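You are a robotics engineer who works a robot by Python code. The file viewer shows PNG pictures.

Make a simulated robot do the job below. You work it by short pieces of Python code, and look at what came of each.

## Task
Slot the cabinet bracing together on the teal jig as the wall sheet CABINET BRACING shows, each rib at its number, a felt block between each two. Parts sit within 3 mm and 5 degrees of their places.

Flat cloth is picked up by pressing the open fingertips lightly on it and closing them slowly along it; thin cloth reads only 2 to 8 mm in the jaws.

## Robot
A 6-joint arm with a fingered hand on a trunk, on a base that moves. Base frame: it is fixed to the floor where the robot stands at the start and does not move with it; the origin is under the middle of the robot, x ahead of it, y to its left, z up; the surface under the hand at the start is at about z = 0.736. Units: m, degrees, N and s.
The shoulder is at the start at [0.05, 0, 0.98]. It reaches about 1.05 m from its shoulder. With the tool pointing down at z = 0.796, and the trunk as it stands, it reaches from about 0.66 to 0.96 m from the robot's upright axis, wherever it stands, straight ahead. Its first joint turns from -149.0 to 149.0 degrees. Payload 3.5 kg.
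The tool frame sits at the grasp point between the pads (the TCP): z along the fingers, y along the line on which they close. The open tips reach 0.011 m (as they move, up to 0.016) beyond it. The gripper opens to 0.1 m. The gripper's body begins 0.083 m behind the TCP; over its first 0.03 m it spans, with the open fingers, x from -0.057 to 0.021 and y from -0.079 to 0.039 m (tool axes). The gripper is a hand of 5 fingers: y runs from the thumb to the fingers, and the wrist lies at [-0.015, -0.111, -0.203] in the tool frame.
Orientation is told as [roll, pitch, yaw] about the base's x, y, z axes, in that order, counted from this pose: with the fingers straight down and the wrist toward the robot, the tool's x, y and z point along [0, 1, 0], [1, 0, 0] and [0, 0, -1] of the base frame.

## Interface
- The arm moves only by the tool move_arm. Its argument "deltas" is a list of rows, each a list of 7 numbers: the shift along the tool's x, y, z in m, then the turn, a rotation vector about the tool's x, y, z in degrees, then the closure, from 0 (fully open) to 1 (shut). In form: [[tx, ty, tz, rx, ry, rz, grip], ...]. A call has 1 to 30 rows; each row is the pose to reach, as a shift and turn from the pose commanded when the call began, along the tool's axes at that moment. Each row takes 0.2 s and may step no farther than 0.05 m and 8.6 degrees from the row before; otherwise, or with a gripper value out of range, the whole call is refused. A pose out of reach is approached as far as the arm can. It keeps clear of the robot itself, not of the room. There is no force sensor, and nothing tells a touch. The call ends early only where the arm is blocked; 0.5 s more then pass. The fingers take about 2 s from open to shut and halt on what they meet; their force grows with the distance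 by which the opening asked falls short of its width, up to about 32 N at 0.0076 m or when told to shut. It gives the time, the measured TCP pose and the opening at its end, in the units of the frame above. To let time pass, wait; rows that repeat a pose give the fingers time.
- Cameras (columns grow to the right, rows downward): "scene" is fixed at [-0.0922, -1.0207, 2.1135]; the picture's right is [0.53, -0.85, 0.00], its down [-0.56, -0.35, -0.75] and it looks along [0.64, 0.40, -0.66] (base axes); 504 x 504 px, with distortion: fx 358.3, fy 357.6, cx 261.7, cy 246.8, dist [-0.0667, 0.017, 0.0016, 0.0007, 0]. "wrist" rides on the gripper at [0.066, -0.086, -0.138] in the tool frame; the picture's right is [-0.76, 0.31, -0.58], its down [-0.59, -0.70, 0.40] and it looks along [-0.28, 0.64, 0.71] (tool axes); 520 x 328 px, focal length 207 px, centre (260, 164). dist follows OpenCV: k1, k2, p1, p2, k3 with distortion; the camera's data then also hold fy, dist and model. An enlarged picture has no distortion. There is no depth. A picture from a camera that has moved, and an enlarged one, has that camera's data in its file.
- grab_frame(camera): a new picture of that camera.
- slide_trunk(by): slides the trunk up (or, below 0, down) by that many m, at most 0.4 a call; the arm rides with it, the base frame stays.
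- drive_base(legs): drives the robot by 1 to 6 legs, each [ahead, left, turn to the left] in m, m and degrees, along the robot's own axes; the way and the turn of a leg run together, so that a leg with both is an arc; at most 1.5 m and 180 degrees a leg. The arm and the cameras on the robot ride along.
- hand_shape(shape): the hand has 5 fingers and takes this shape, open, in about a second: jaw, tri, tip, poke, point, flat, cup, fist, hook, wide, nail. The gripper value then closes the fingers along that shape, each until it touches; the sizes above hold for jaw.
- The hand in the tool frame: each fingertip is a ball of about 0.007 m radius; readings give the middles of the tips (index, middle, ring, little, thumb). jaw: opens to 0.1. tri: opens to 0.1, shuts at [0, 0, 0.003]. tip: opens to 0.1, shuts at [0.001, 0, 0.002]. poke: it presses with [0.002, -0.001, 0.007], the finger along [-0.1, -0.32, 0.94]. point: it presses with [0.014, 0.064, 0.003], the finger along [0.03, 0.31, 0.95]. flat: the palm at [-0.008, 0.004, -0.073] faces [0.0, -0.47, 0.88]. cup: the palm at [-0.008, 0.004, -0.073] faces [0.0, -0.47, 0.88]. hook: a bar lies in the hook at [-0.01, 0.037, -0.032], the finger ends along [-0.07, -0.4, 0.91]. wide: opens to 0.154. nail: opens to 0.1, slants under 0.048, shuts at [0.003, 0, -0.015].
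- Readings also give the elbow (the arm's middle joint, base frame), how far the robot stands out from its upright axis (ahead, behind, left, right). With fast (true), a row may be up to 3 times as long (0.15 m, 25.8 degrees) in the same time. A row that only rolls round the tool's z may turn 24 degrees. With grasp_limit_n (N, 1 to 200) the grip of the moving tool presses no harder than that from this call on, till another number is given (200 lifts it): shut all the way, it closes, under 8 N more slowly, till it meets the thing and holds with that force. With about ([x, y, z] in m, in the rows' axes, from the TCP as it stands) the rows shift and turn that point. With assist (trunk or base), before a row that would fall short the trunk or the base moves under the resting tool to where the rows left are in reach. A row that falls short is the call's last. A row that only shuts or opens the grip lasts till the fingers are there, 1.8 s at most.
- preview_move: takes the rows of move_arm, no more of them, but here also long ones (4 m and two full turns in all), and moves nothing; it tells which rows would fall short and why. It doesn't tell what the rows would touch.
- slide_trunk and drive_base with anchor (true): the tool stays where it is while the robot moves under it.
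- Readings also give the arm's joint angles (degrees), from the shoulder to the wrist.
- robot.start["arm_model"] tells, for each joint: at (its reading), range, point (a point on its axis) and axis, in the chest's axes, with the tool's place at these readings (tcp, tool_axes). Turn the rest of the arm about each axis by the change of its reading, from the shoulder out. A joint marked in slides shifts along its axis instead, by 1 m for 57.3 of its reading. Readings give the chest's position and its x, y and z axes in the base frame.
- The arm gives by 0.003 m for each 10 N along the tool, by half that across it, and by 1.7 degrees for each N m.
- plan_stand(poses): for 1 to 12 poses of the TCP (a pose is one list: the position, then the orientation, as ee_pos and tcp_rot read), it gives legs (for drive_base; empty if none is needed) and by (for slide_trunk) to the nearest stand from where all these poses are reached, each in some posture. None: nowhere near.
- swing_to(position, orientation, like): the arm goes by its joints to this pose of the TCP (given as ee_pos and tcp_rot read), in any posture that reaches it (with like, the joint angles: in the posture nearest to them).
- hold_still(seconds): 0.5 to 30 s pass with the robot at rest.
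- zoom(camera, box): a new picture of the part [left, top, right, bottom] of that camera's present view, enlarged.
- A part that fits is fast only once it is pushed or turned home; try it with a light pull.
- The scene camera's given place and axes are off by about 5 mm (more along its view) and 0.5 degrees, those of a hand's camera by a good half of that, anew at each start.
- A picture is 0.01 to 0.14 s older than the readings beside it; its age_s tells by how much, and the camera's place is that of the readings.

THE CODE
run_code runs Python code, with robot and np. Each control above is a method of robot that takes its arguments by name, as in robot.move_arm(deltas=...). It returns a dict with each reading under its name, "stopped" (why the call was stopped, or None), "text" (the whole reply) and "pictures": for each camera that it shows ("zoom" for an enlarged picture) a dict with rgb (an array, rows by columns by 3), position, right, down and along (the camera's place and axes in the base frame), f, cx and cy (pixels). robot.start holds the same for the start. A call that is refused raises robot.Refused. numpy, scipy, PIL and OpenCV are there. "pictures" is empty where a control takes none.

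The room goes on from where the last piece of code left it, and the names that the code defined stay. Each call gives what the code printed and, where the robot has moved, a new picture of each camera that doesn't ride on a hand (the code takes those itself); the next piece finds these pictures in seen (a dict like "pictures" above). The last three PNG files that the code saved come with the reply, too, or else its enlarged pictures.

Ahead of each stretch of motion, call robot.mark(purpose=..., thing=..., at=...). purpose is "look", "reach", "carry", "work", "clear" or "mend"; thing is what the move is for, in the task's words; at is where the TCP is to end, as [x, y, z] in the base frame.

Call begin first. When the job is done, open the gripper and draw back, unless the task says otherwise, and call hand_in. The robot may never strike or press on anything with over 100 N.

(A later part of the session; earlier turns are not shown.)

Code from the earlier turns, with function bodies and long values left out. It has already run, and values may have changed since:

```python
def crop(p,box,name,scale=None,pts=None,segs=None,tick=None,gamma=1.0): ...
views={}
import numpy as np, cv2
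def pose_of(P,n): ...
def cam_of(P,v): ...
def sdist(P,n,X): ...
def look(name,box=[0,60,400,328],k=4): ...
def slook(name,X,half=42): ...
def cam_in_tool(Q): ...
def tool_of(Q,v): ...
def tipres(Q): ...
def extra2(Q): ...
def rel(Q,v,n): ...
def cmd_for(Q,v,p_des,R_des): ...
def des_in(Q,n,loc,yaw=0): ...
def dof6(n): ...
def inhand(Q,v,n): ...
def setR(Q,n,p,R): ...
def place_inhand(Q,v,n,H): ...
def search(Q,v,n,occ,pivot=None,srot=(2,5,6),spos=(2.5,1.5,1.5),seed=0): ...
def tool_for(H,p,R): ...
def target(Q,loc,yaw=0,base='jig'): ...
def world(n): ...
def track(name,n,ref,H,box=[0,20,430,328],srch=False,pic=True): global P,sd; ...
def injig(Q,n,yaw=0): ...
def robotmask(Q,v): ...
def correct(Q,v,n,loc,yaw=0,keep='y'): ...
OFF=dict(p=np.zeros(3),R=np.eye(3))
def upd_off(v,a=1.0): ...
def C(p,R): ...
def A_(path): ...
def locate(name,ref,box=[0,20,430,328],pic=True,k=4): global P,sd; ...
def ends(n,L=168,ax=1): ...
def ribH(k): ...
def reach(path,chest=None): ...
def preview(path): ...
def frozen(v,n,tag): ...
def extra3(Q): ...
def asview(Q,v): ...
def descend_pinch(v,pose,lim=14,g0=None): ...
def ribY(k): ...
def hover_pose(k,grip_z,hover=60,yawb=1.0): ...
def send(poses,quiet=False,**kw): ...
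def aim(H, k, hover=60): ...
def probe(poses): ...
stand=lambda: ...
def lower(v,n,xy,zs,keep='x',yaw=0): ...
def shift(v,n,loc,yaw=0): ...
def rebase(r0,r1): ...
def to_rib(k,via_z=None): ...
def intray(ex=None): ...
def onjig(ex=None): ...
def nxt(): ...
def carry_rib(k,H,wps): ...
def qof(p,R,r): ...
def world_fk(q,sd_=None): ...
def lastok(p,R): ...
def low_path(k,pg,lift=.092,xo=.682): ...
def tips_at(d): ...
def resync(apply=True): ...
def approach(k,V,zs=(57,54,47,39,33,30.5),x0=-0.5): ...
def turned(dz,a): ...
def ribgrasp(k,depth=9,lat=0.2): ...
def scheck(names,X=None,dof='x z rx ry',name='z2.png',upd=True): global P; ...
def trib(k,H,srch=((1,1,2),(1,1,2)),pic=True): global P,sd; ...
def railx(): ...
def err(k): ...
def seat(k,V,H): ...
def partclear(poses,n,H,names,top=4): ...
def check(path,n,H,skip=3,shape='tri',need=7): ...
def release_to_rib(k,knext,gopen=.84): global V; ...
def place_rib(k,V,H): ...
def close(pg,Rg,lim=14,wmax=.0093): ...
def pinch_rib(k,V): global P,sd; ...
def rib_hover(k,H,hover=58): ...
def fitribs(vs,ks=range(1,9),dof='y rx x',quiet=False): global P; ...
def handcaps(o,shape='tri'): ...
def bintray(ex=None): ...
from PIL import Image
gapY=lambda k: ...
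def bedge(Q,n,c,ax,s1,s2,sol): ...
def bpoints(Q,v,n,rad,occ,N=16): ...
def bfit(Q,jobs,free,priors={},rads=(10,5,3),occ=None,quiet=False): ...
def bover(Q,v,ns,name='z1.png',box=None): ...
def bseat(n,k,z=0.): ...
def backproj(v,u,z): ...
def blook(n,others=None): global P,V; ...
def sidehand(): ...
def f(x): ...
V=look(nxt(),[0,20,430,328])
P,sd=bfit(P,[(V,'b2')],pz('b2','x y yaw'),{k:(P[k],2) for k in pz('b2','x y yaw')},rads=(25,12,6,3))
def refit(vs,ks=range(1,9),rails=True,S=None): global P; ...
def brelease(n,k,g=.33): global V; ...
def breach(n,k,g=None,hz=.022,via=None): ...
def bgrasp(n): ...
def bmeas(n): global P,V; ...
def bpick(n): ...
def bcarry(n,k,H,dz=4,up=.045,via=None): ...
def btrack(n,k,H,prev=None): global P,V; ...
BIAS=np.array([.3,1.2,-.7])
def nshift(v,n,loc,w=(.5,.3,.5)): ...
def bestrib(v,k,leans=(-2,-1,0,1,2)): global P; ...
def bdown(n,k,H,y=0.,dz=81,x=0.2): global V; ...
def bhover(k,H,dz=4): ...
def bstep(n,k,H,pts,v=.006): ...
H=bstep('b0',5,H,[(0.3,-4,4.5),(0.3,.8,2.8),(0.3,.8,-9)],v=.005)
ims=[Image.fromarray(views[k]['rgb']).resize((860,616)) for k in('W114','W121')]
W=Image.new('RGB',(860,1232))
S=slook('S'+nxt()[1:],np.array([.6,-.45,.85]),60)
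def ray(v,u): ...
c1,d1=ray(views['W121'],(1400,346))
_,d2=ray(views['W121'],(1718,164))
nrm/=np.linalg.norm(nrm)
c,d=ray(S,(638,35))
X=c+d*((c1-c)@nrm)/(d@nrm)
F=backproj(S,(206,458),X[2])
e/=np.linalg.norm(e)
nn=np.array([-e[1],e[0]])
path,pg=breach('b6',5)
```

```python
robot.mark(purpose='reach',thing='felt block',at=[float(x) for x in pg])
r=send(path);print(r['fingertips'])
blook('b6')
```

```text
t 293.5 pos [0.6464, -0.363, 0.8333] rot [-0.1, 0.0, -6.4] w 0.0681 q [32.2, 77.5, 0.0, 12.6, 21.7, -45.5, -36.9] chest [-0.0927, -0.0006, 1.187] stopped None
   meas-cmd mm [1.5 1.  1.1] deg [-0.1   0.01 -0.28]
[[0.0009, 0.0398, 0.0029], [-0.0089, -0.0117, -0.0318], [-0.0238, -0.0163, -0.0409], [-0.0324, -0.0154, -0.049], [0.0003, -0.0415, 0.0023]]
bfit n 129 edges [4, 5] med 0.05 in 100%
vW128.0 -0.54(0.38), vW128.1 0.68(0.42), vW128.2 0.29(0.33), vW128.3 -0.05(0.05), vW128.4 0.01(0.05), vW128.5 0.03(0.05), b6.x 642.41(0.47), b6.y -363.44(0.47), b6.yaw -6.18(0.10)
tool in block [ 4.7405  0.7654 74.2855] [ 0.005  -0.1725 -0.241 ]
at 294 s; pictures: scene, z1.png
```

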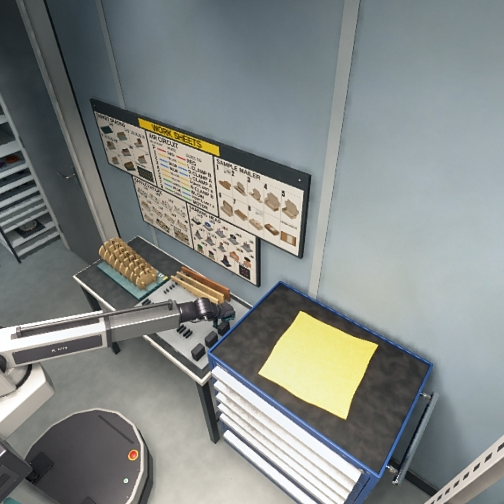

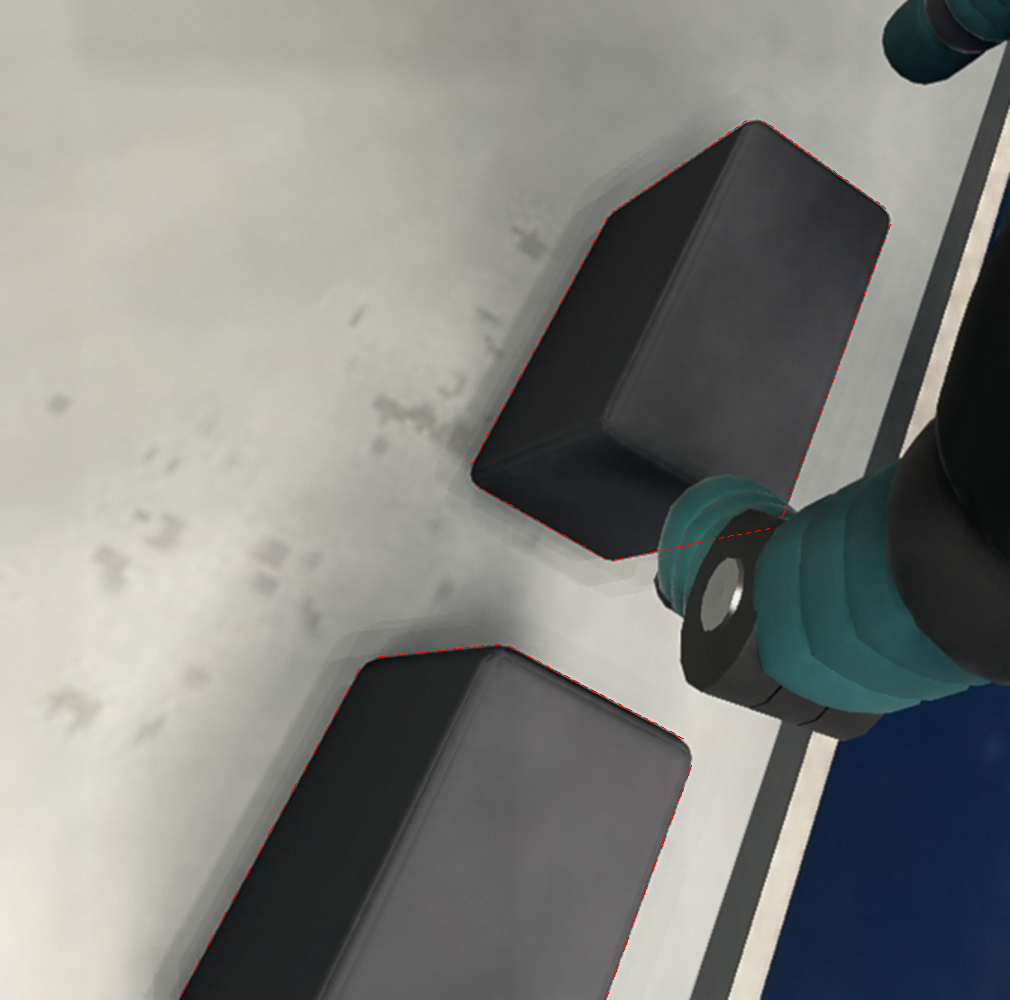

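```python
OFF['p']=np.array([-.001,0,0.])
H=bpick('b6')
def bhover(k,H,dz=4):
    n='rib%d'%(k+1);pos,e=injig(P,n);ty=pos[1]-ribY(k+1)-np.radians(e[0])*ribH(k+1)
    p,R=target(P,np.array([0.2,gapY(k)-4.0+min(ty,0),ribH(k+1)+dz])-BIAS);return tool_for(H,p,R)
r=bcarry('b6',4,H,dz=2)
H=btrack('b6',4,H,['b0','b3'])
bestrib(V,5)
```

```text
t 294.5 pos [0.6419, -0.3636, 0.8111] rot [0.0, -0.1, -6.4] w 0.0681 q [32.5, 75.6, 0.0, 12.7, 22.7, -43.9, -38.2] chest [-0.0927, -0.0006, 1.187] stopped None
   meas-cmd mm [-0.8  0.8  0.3] deg [-0.01 -0.1  -0.28]
closed 296.2 0.0477 [[0.0004, 0.0292, 0.0036], [-0.0085, -0.0154, -0.039], [-0.0224, -0.0181, -0.047], [-0.0311, -0.0177, -0.0565], [0.0001, -0.0334, 0.0026]]
vW129.0 -0.17(0.25), vW129.1 0.49(0.32), vW129.2 -0.20(0.25), vW129.3 0.00(0.08), vW129.4 -0.02(0.07), vW129.5 -0.07(0.04)
bfit n 60 edges [4] med 0.07 in 100%
b6.x 640.98(0.06), b6.y -362.68(0.05), b6.z 759.49(0.16), b6.yaw -5.71(0.11), b6.rx 0.06(0.10), b6.ry -0.04(0.28)
tool in block [ 2.595  -0.8896 51.3969] [-0.0868 -0.0882 -0.7857]
20 rows
boom 0.595..0.698 (0.480..0.811), wrist bend 45..56 (115)
part clear mm: [('rib5', 7.4), ('rib4', 8.9), ('rib3', 21.1), ('b5', 23.7)]
clear mm: [('b5', 'thumb', 46.2), ('rib5', 'index', 47.5), ('rib5', 'thumb', 47.9), ('b5', 'thumb1', 48.9), ('rib4', 'thumb', 49.8)]
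t 301.3 pos [0.693, 0.2817, 0.9385] rot [0.0, -0.2, -7.8] w 0.0472 q [-24.3, 86.1, 0.0, 11.7, -22.9, -55.5, 39.9] chest [-0.0925, 0.0011, 1.1862] stopped None
   meas-cmd mm [ 0.7  2.2 -0. ] deg [ 0.07 -0.12  0.26]
vW130.0 -0.65(0.34), vW130.1 0.68(0.30), vW130.2 -1.22(0.18), vW130.3 0.08(0.04), vW130.4 0.11(0.06), vW130.5 0.09(0.04)
rib3 [-0.1 -0.3  0.3] [ 0.13 -0.09 -0.  ] top [-0.3 -0.6] sd rx 0.22
rib4 [-0.1 -0.3  0.2] [ 0.03 -0.13 -0.  ] top [-0.4 -0.3] sd rx 0.12
rib5 [0.  0.6 0.2] [ 2.06 -0.06 -0.  ] top [-0.1 -3.9] sd rx 0.11
rib6 [-0.7 -0.2  0.1] [ 0.05 -0.1  -0.  ] top [-0.9 -0.3] sd rx 0.08
rib7 [0.1 0.1 0.3] [ 0.13 -0.13 -0.  ] top [-0.2 -0.2] sd rx 0.09
rib8 [-0.2 -0.4  0.3] [ 0.01 -0.18 -0.  ] top [-0.7 -0.5] sd rx 0.08
bfit n 53 edges [5] med 0.05 in 96%
tool in block [ 2.3324  0.1628 51.2392] [ 1.0116  0.123  -0.9242]
block in gap [  1.3  -9.  126.8] [-1.12 -0.72  0.25]
rib5 [-0.1  0.7  0.3] [2.09 0.   0.  ] top y -3.9 [0.43, 0.44, 0.48, 0.83, 0.83]
at 301 s; pictures: scene, z2.png, z1.png
```

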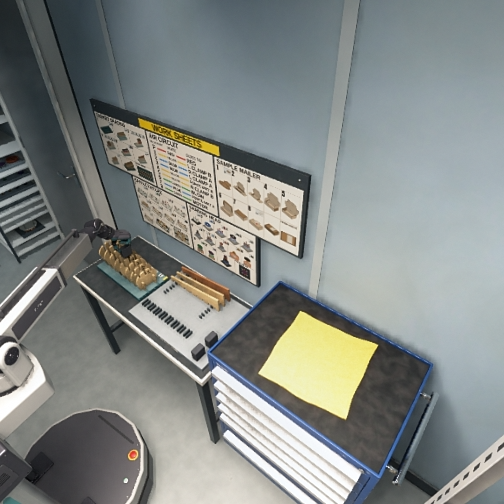

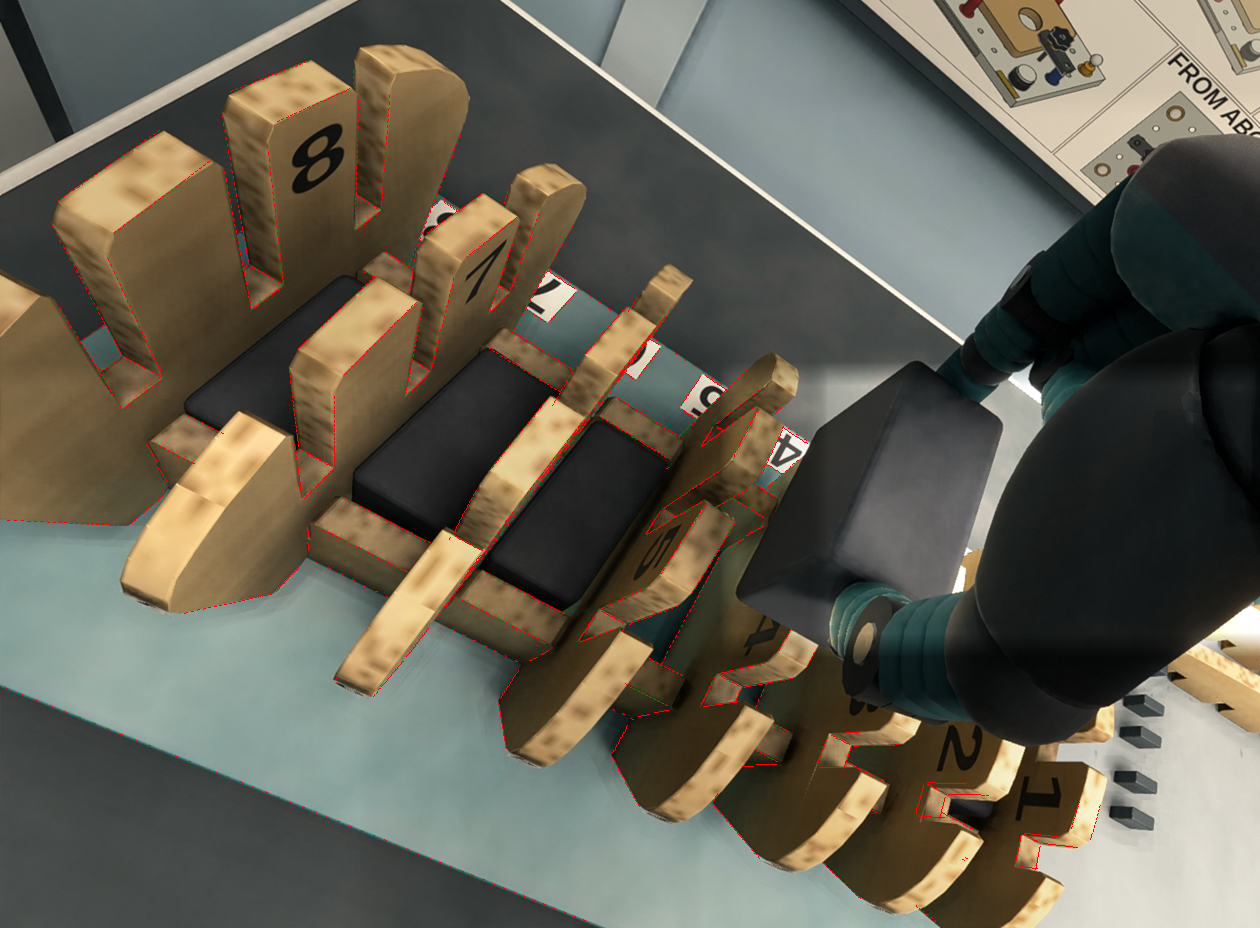

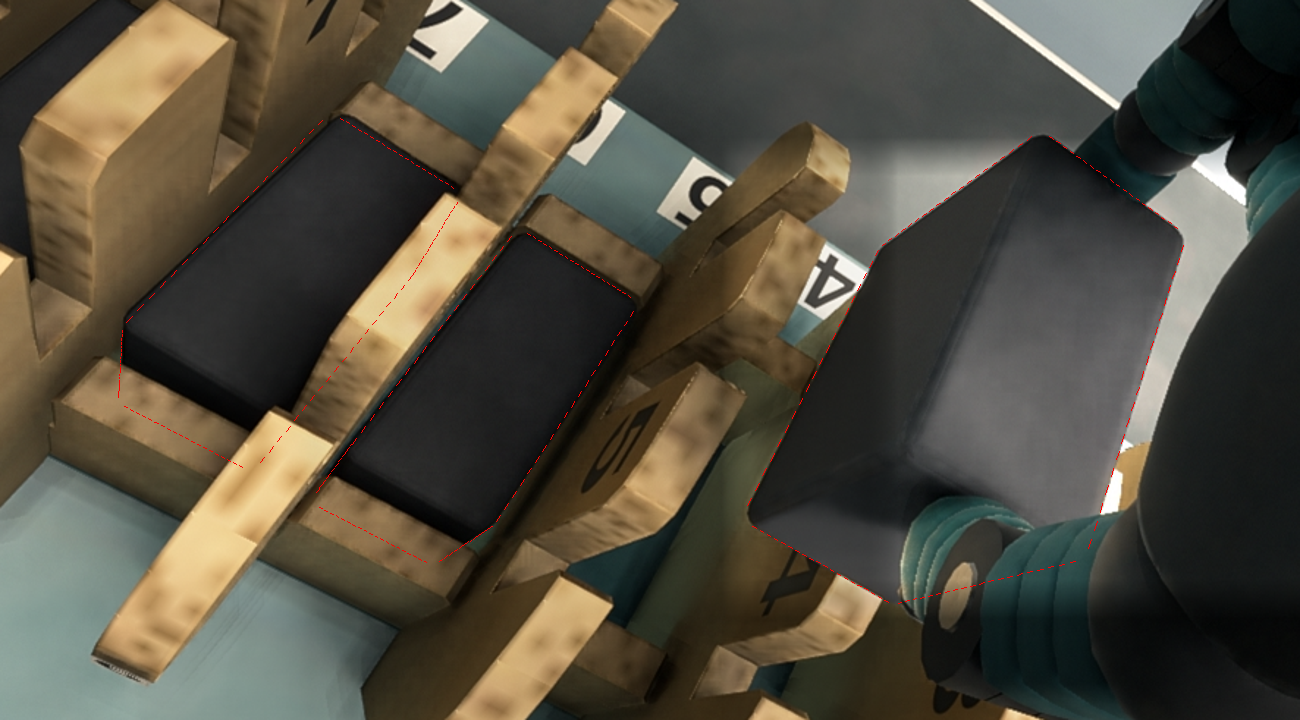

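```python
H=bstep('b6',4,H,[(0.3,-7,3.4),(0.3,1.0,3.0),(0.3,1.0,-9)],v=.005)
bestrib(V,5)
```

```text
t 302.8 pos [0.6916, 0.2892, 0.9218] rot [0.0, -0.3, -8.0] w 0.0472 q [-25.1, 84.7, 0.0, 11.9, -23.7, -54.6, 41.4] chest [-0.0925, 0.0012, 1.1862] stopped None
   meas-cmd mm [-1.1 -0.5  0.6] deg [ 0.06 -0.22  0.06]
vW131.0 -0.17(0.34), vW131.1 1.71(0.28), vW131.2 -0.07(0.17), vW131.3 0.02(0.04), vW131.4 0.23(0.06), vW131.5 0.15(0.04)
rib3 [-0.1 -0.2  0.4] [ 0.15 -0.07 -0.  ] top [-0.2 -0.5] sd rx 0.24
rib4 [-0.1 -0.1  0.3] [ 0.04 -0.12 -0.  ] top [-0.3 -0.2] sd rx 0.15
rib5 [-0.   0.1  0.2] [ 0.71 -0.03 -0.  ] top [-0.1 -1.5] sd rx 0.11
rib6 [ 0.4 -0.3  0.3] [-0.05  0.04 -0.  ] top [ 0.5 -0.2] sd rx 0.16
rib7 [0.  0.2 0.2] [ 0.12 -0.08 -0.  ] top [-0.2 -0.1] sd rx 0.08
rib8 [-0.3 -0.4  0.2] [-0.02 -0.16  0.  ] top [-0.7 -0.3] sd rx 0.08
bfit n 39 edges [5] med 0.06 in 100%
tool in block [ 2.2655  0.1817 51.2457] [ 0.9823 -0.0232 -0.903 ]
block in gap [ -1.5  -0.3 109.9] [-1.13 -0.55  0.21]
rib5 [-0.1  0.2  0.3] [ 0.77  0.   -0.  ] top y -1.5 [0.48, 0.43, 0.84, 0.85, 0.85]
at 303 s; pictures: scene, z2.png, z1.png
```

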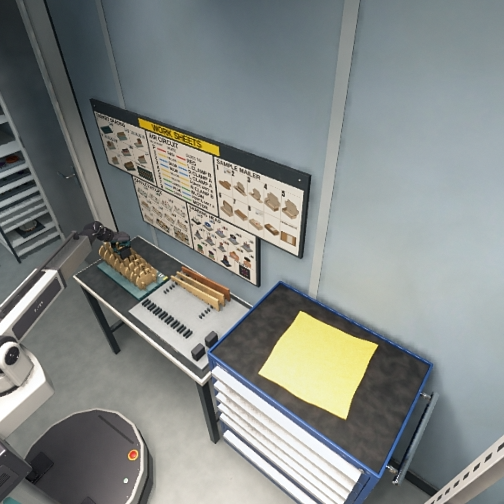

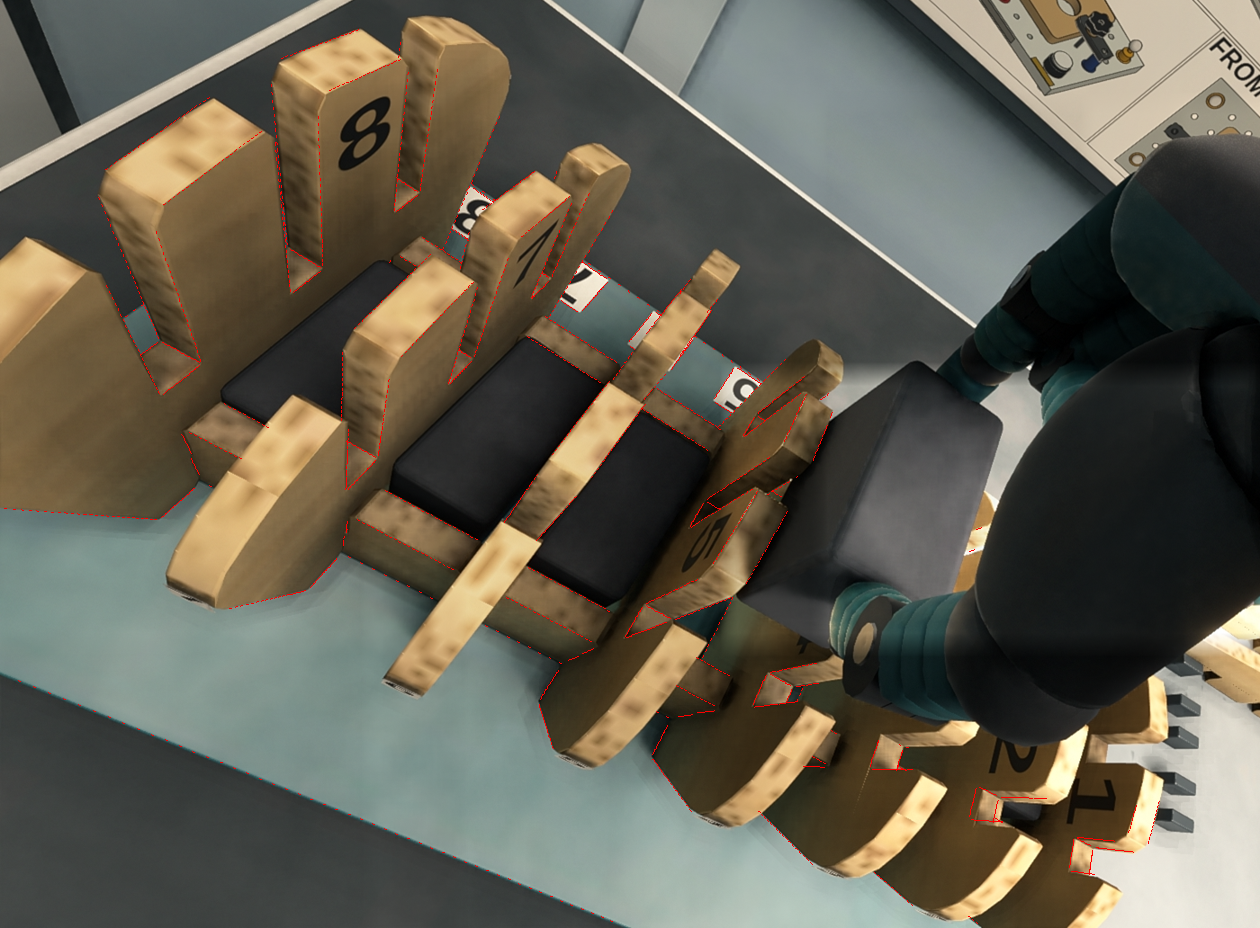

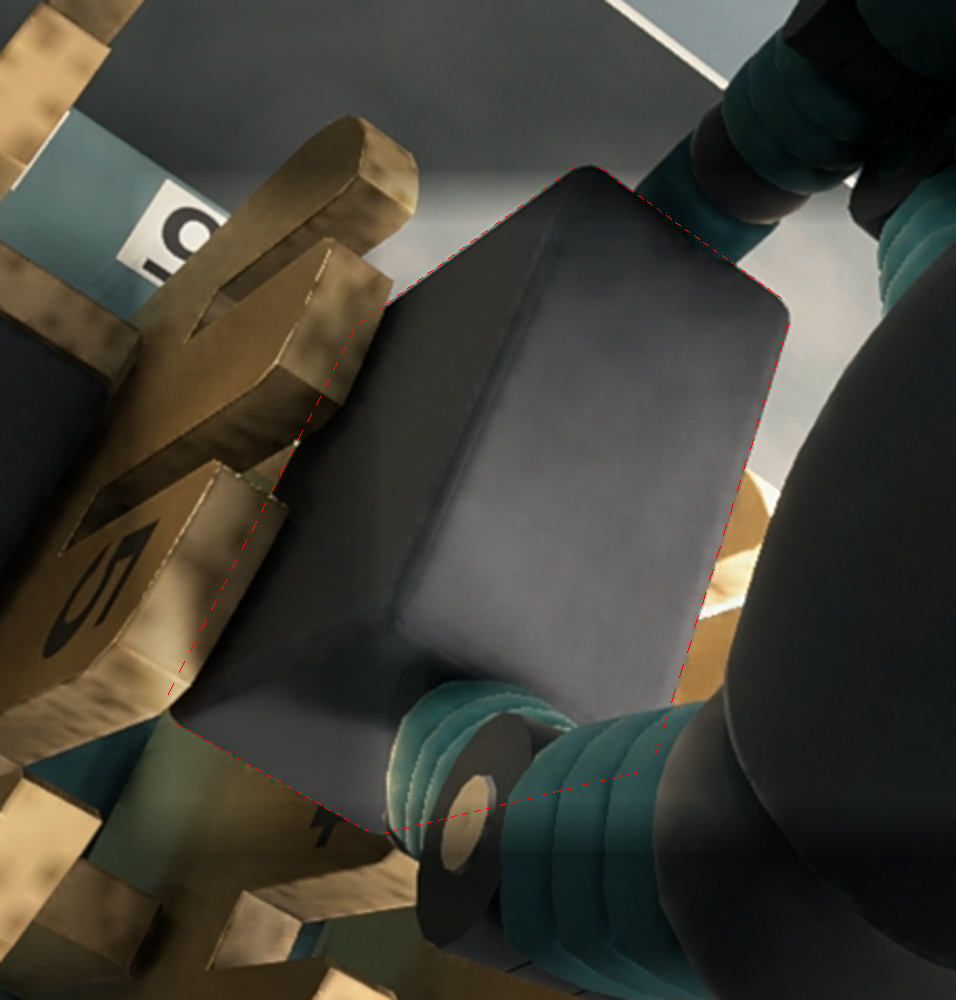

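```python
bdown('b6',4,H,y=.5,x=0.5)
```

```text
t 304.3 pos [0.6948, 0.2891, 0.8472] rot [-0.1, -0.3, -7.7] w 0.0472 q [-24.9, 78.8, 0.0, 12.6, -25.6, -49.1, 44.4] chest [-0.0924, 0.0012, 1.1862] stopped None
   meas-cmd mm [ 1.  -0.4 -1.7] deg [-0.04 -0.21  0.35]
[[0.0001, 0.0289, 0.0041], [-0.0074, -0.0157, -0.05], [-0.0227, -0.0191, -0.0551], [-0.0314, -0.0176, -0.0629], [-0.0006, -0.0335, 0.0039]]
W132/jig 65/65 med 0.26 in 98%; W132/r1 48/49 med 0.40 in 75%; W132/r2 72/75 med 0.22 in 92%; W132/rib1 64/84 med 0.90 in 55%; W132/rib2 26/82 med 0.81 in 62%; W132/rib3 8/9 med 0.16 in 88%; W132/rib4 15/16 med 0.74 in 67%; W132/rib5 148/174 med 0.83 in 52%; W132/rib6 68/71 med 0.35 in 97%; W132/rib7 211/227 med 0.34 in 88%; W132/rib8 171/190 med 0.56 in 83%
vW132.0 0.01(0.06), vW132.1 0.46(0.06), vW132.2 -0.37(0.03), vW132.3 0.16(0.02), vW132.4 0.02(0.02), vW132.5 0.09(0.01)
block in gap [ 1.9 -0.4 36.4] [-1.12 -0.53  0.27]
rib4 [-0.1  0.4  0.3] [1.37 0.   0.  ] top y -2.4 [0.77, 0.67, 0.98, 1.0, 1.0]
rib5 [-0.2 -0.5  0.3] [-0.08  0.   -0.  ] top y -0.3 [0.39, 0.84, 0.82, 0.82, 0.81]
at 304 s; pictures: scene, z1.png
```

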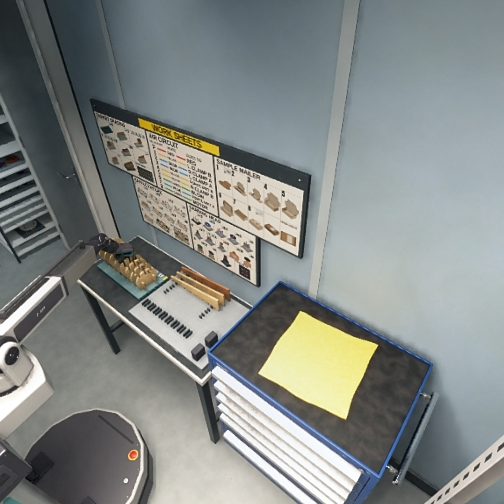

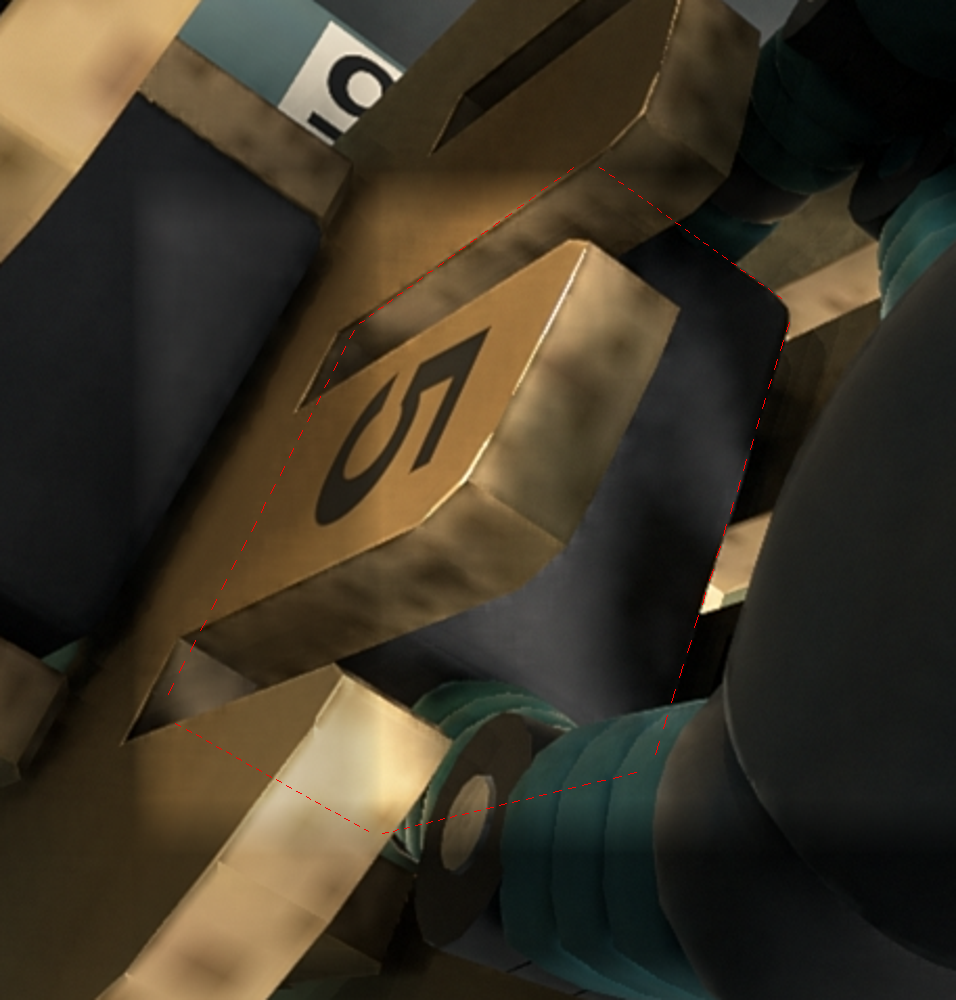

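```python
brelease('b6',4)
Image.open('z1.png').save('z2.png')
path,pg=breach('b5',4)
robot.mark(purpose='reach',thing='felt block',at=[float(x) for x in pg])
r=send(path);print(r['fingertips'])
blook('b5')
```

```text
t 306.0 pos [0.6942, 0.2887, 0.8495] rot [-0.1, -0.3, -7.7] w 0.0689 q [-25.0, 78.8, 0.0, 12.6, -25.6, -49.1, 44.4] chest [-0.0925, 0.0012, 1.1862] stopped None
   meas-cmd mm [ 0.4 -0.8  0.6] deg [-0.04 -0.21  0.35]
[[-0.0001, 0.0409, 0.0032], [-0.0096, -0.0112, -0.0326], [-0.0242, -0.0169, -0.0432], [-0.0334, -0.0169, -0.0504], [0.0, -0.0413, 0.0037]]
W133/jig 68/68 med 0.32 in 99%; W133/r1 47/49 med 0.53 in 72%; W133/r2 63/70 med 0.29 in 92%; W133/rib1 75/85 med 1.28 in 43%; W133/rib2 24/83 med 0.98 in 50%; W133/rib3 7/8 med 0.32 in 100%; W133/rib4 48/50 med 0.68 in 71%; W133/rib5 175/177 med 0.45 in 86%; W133/rib6 69/71 med 0.26 in 97%; W133/rib7 213/226 med 0.44 in 88%; W133/rib8 178/193 med 0.59 in 78%
vW133.0 -0.22(0.06), vW133.1 1.57(0.05), vW133.2 -1.10(0.03), vW133.3 0.09(0.02), vW133.4 0.06(0.02), vW133.5 0.10(0.01)
21 rows
boom 0.570..0.699 (0.480..0.811), wrist bend 43..54 (115)
clear mm: [('rib5', 'thumb', 10.2), ('rib5', 'index', 10.3), ('b5', 'thumb', 12.9), ('b4', 'thumb', 13.8), ('b5', 'index', 15.2)]
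clear mm: [('b4', 'thumb', 3.2), ('b5', 'thumb', 4.9), ('b4', 'thumb1', 7.7), ('b5', 'index', 8.2), ('b5', 'thumb1', 15.4)]
t 311.4 pos [0.5635, -0.3566, 0.8326] rot [0.1, 0.2, -6.4] w 0.0689 q [35.8, 76.1, 0.0, 8.6, 24.5, -45.8, -42.0] chest [-0.0926, -0.0001, 1.1869] stopped None
   meas-cmd mm [-0.7 -1.2 -0.1] deg [ 0.12  0.19 -0.15]
[[-0.0001, 0.0409, 0.0032], [-0.0096, -0.0115, -0.0318], [-0.0237, -0.0171, -0.0413], [-0.0329, -0.0156, -0.0486], [0.0, -0.0413, 0.0037]]
bfit n 134 edges [4, 5] med 0.06 in 100%
vW134.0 0.44(0.38), vW134.1 0.97(0.43), vW134.2 0.37(0.33), vW134.3 0.02(0.05), vW134.4 0.08(0.05), vW134.5 0.03(0.05), b5.x 562.90(0.47), b5.y -354.68(0.47), b5.yaw -6.23(0.10)
tool in block [ 1.6872 -1.4862 74.1114] [ 0.0637  0.0172 -0.2606]
at 311 s; pictures: scene, z2.png, z1.png
```

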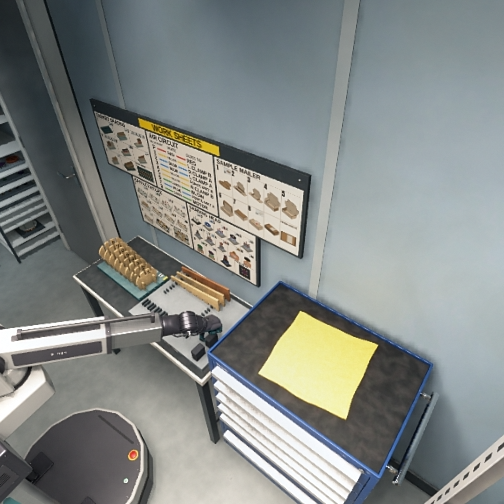

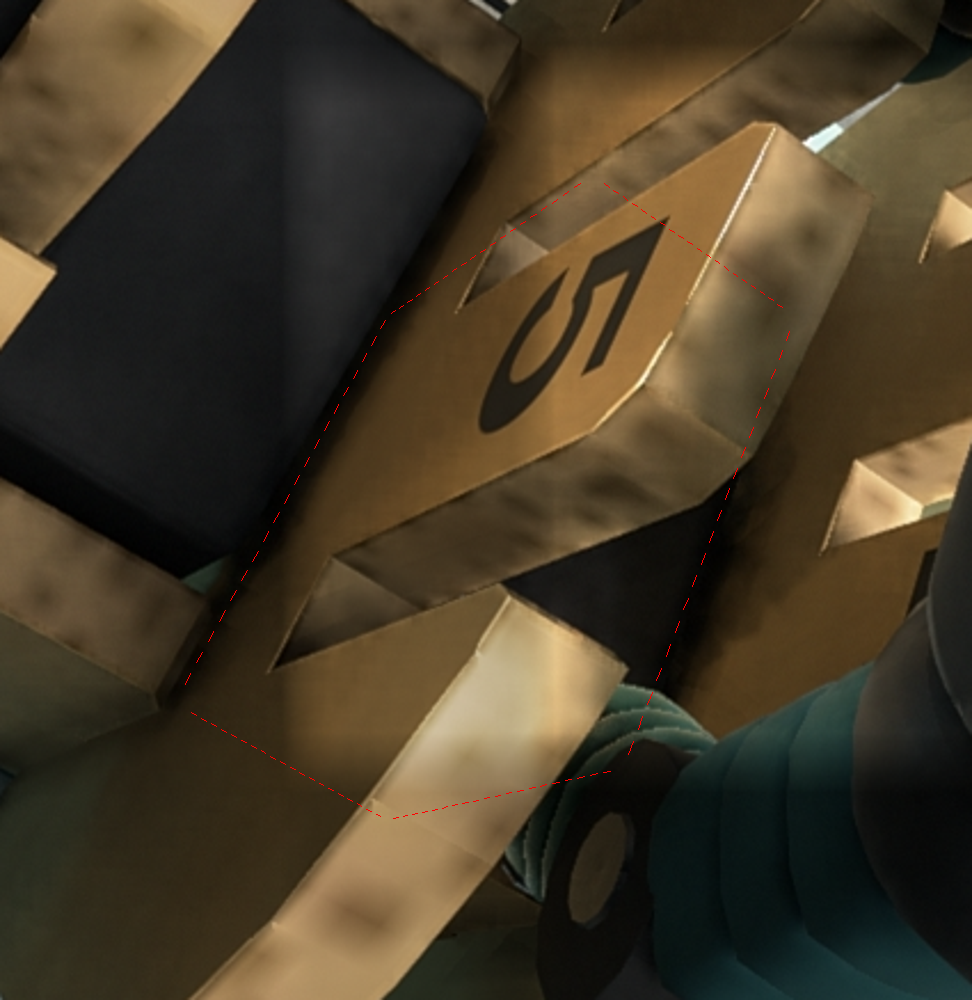

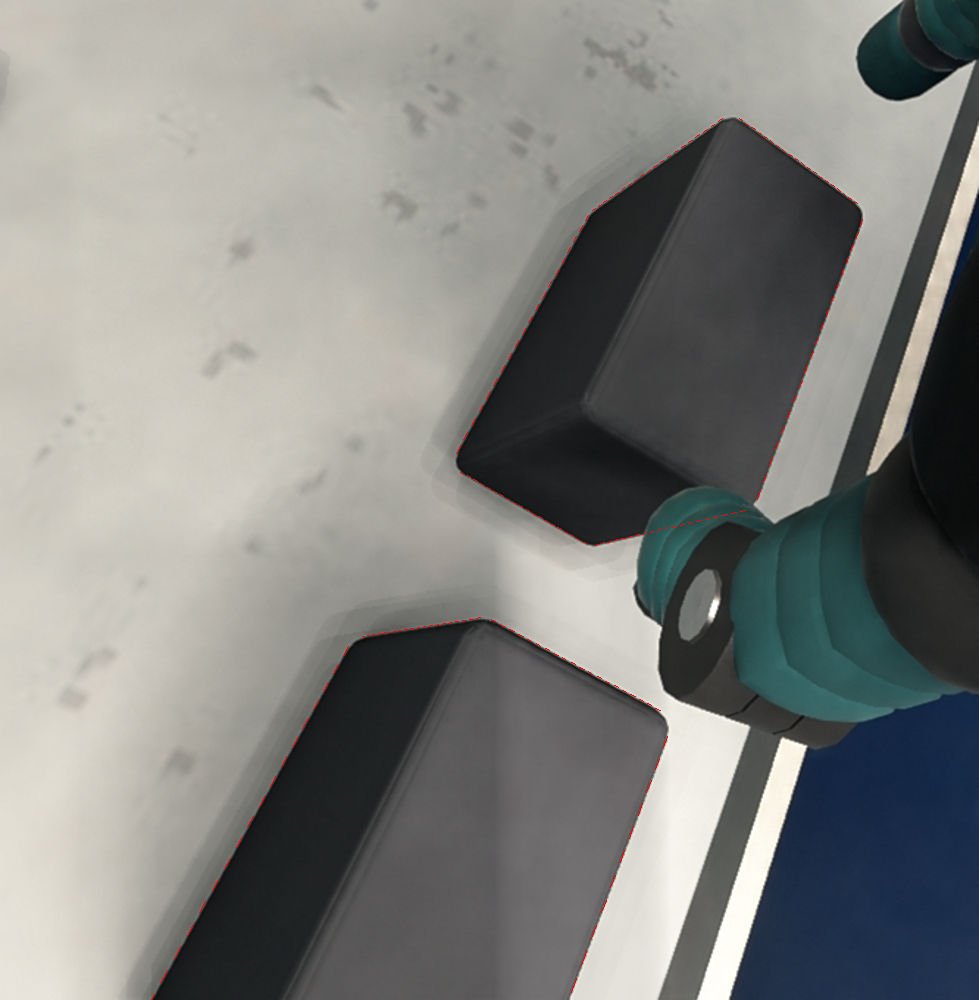

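```python
def bgrasp(n): return des_in(P,n,[2.0,1.7,52.],0)
H=bpick('b5')
BIAS=np.array([.4,.8,-.6])
r=bcarry('b5',3,H,dz=2)
H=btrack('b5',3,H,['b6','b0'])
bestrib(V,4);bestrib(V,3);bestrib(V,2)
```

```text
t 312.3 pos [0.5635, -0.3523, 0.8106] rot [0.1, 0.2, -6.4] w 0.0689 q [35.7, 74.2, 0.0, 8.7, 25.2, -43.9, -42.9] chest [-0.0926, -0.0001, 1.1869] stopped None
   meas-cmd mm [-0.9  0.4 -0.5] deg [ 0.12  0.19 -0.15]
closed 313.6 0.0496 [[-0.0002, 0.0291, 0.0037], [-0.0091, -0.0139, -0.0337], [-0.0242, -0.0167, -0.0423], [-0.033, -0.0168, -0.0502], [-0.0002, -0.0352, 0.0035]]
vW135.0 0.58(0.48), vW135.1 0.59(0.61), vW135.2 -0.56(0.50), vW135.3 -0.03(0.11), vW135.4 0.03(0.09), vW135.5 0.01(0.07)
bfit n 51 edges [5] med 0.07 in 100%
b5.x 560.84(0.06), b5.y -354.51(0.06), b5.z 758.64(0.22), b5.yaw -5.98(0.11), b5.rx -0.17(0.11), b5.ry -0.33(0.29)
tool in block [ 3.267   1.6478 52.3596] [ 0.2102  0.297  -0.5248]
19 rows
boom 0.567..0.666 (0.480..0.811), wrist bend 45..55 (115)
part clear mm: [('rib4', 7.0), ('rib3', 8.7), ('rib2', 21.8), ('rib1', 25.4)]
clear mm: [('rib4', 'index', 47.2), ('b4', 'thumb', 47.5), ('rib4', 'thumb', 47.7), ('b4', 'thumb1', 49.9), ('rib3', 'thumb', 51.2)]
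t 318.6 pos [0.689, 0.2424, 0.9325] rot [0.3, 0.3, -7.9] w 0.0461 q [-21.3, 85.7, 0.0, 10.7, -20.5, -54.3, 36.4] chest [-0.0921, 0.002, 1.1868] stopped None
   meas-cmd mm [ 1.   1.  -0.8] deg [ 0.09 -0.01 -0.11]
vW136.0 -1.32(0.35), vW136.1 0.50(0.29), vW136.2 -0.66(0.18), vW136.3 0.21(0.04), vW136.4 0.21(0.06), vW136.5 0.18(0.04)
rib2 [ 0.  -0.5  0.4] [ 0.12 -0.13 -0.  ] top [-0.2 -0.7] sd rx 0.21
rib3 [-0.2 -0.4  0.3] [-0.  -0.1  0. ] top [-0.3 -0.4] sd rx 0.14
rib4 [-0.2 -0.3  0.2] [-0.05 -0.07  0.  ] top [-0.3 -0.2] sd rx 0.10
rib5 [0.  0.1 0.2] [0.3  0.01 0.  ] top [ 0.1 -0.6] sd rx 0.17
rib6 [-0.1 -0.1  0.3] [-0.01 -0.09  0.  ] top [-0.3 -0.1] sd rx 0.09
rib7 [0.1 0.1 0.3] [ 0.03 -0.2  -0.  ] top [-0.4  0. ] sd rx 0.08
bfit n 53 edges [5] med 0.06 in 100%
tool in block [ 3.405   1.6276 52.3736] [ 0.3941  0.6446 -1.102 ]
block in gap [  0.9  -6.2 120.7] [-0.24 -0.62  0.47]
rib4 [-0.3 -0.2  0.3] [-0.03  0.   -0.  ] top y -0.2 [0.48, 0.81, 0.81, 0.81, 0.81]
rib3 [-0.2 -0.3  0.3] [ 0.11  0.   -0.  ] top y -0.5 [0.82, 0.83, 0.83, 0.83, 0.83]
rib2 [0.1 1.1 0.3] [1.63 0.   0.  ] top y -1.9 [0.86, 0.87, 0.88, 0.88, 0.88]
at 319 s; pictures: scene, z2.png, z1.png
```

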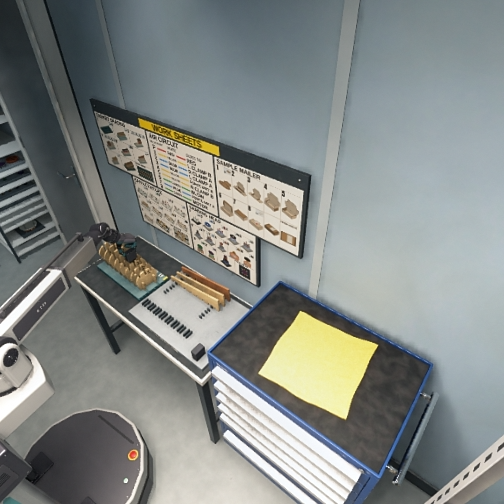

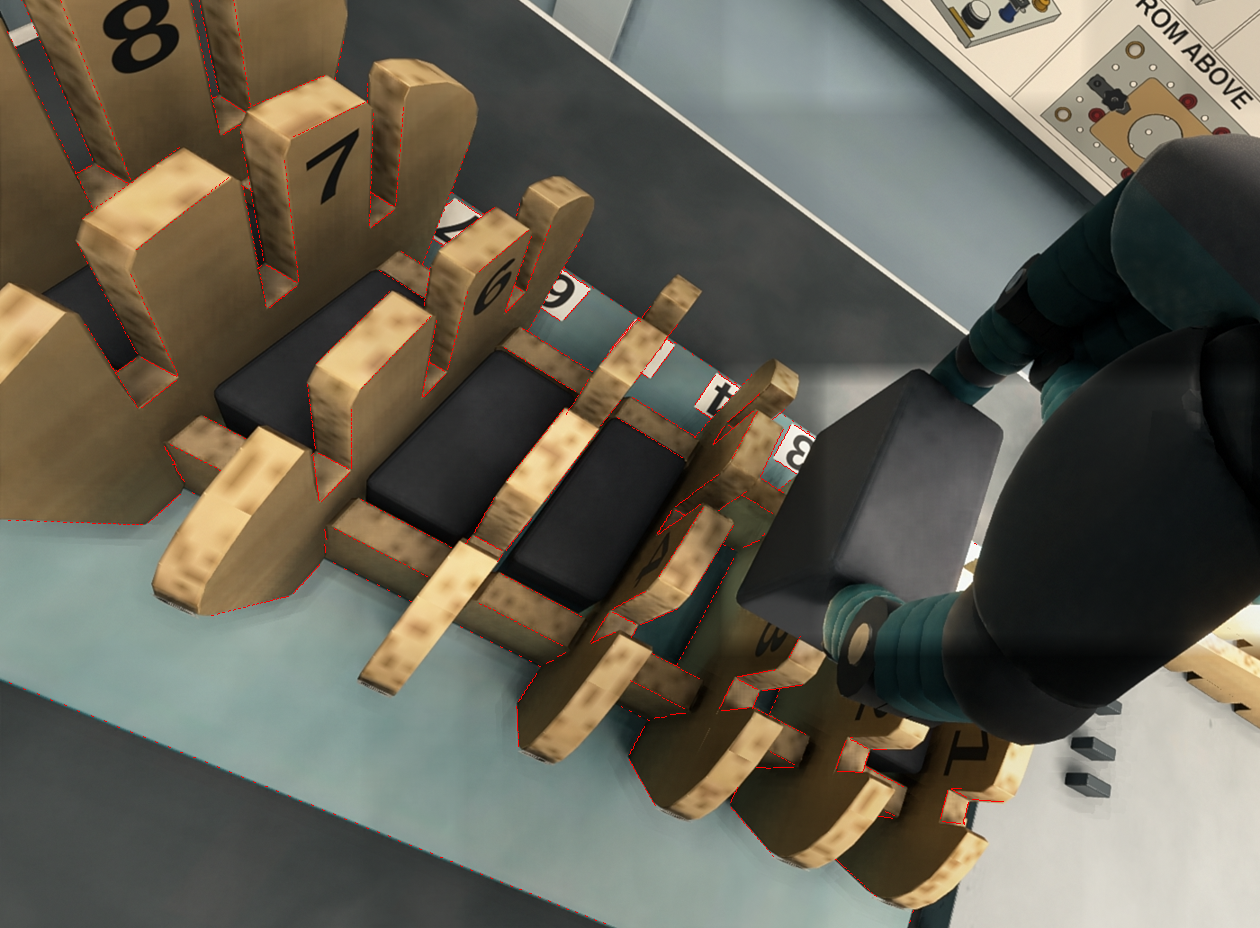

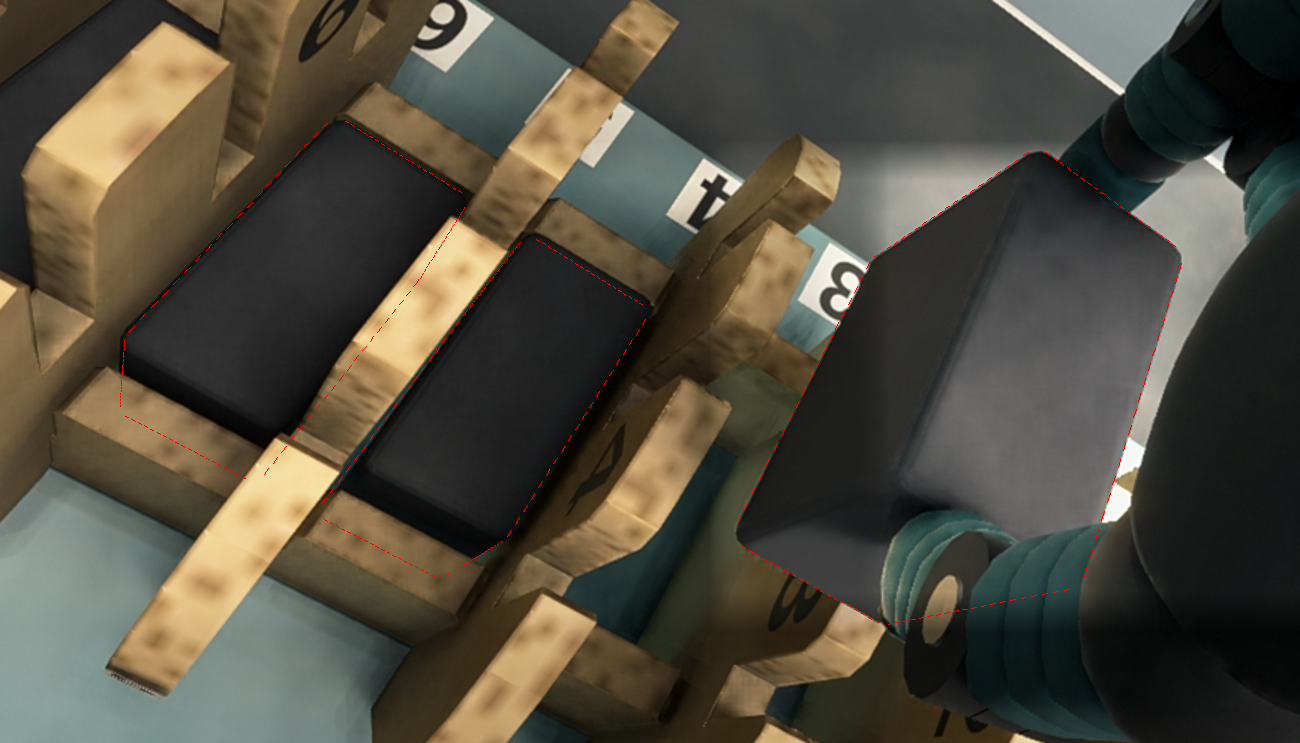

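```python
setR(P,'rib2',*target(P,[0,ribY(2)-.3,.3]))
H=bstep('b5',3,H,[(0.2,-4,4.3),(0.2,.7,2.8),(0.2,.7,-9)],v=.005)
```

```text
t 319.9 pos [0.6905, 0.2489, 0.9157] rot [0.3, 0.3, -7.7] w 0.0459 q [-21.8, 84.2, 0.0, 11.0, -21.2, -53.1, 37.6] chest [-0.0921, 0.0021, 1.1868] stopped None
   meas-cmd mm [ 2.1  0.3 -0.4] deg [ 0.09 -0.01  0.09]
vW137.0 0.43(0.33), vW137.1 0.57(0.27), vW137.2 -0.61(0.17), vW137.3 0.08(0.04), vW137.4 0.19(0.06), vW137.5 0.16(0.04)
rib2 [ 0.1 -0.4  0.3] [ 0.19 -0.12 -0.  ] top [-0.2 -0.8] sd rx 0.25
rib3 [-0.1 -0.3  0.3] [ 0.06 -0.15 -0.  ] top [-0.4 -0.4] sd rx 0.14
rib4 [-0.2 -0.3  0.2] [-0.06 -0.1   0.  ] top [-0.4 -0.1] sd rx 0.11
rib5 [ 0.  -0.   0.2] [0.25 0.02 0.  ] top [ 0.1 -0.6] sd rx 0.18
rib6 [-0.  -0.1  0.2] [-0.01 -0.12  0.  ] top [-0.3 -0.1] sd rx 0.09
rib7 [0.1 0.1 0.4] [ 0.04 -0.24 -0.  ] top [-0.4 -0. ] sd rx 0.08
bfit n 40 edges [5] med 0.07 in 100%
tool in block [ 3.2021  1.6444 52.4913] [0.0605 0.4248 0.5855]
block in gap [  0.4   0.8 102.8] [ 0.11 -0.45 -1.21]
at 320 s; pictures: scene, z2.png, z1.png
```

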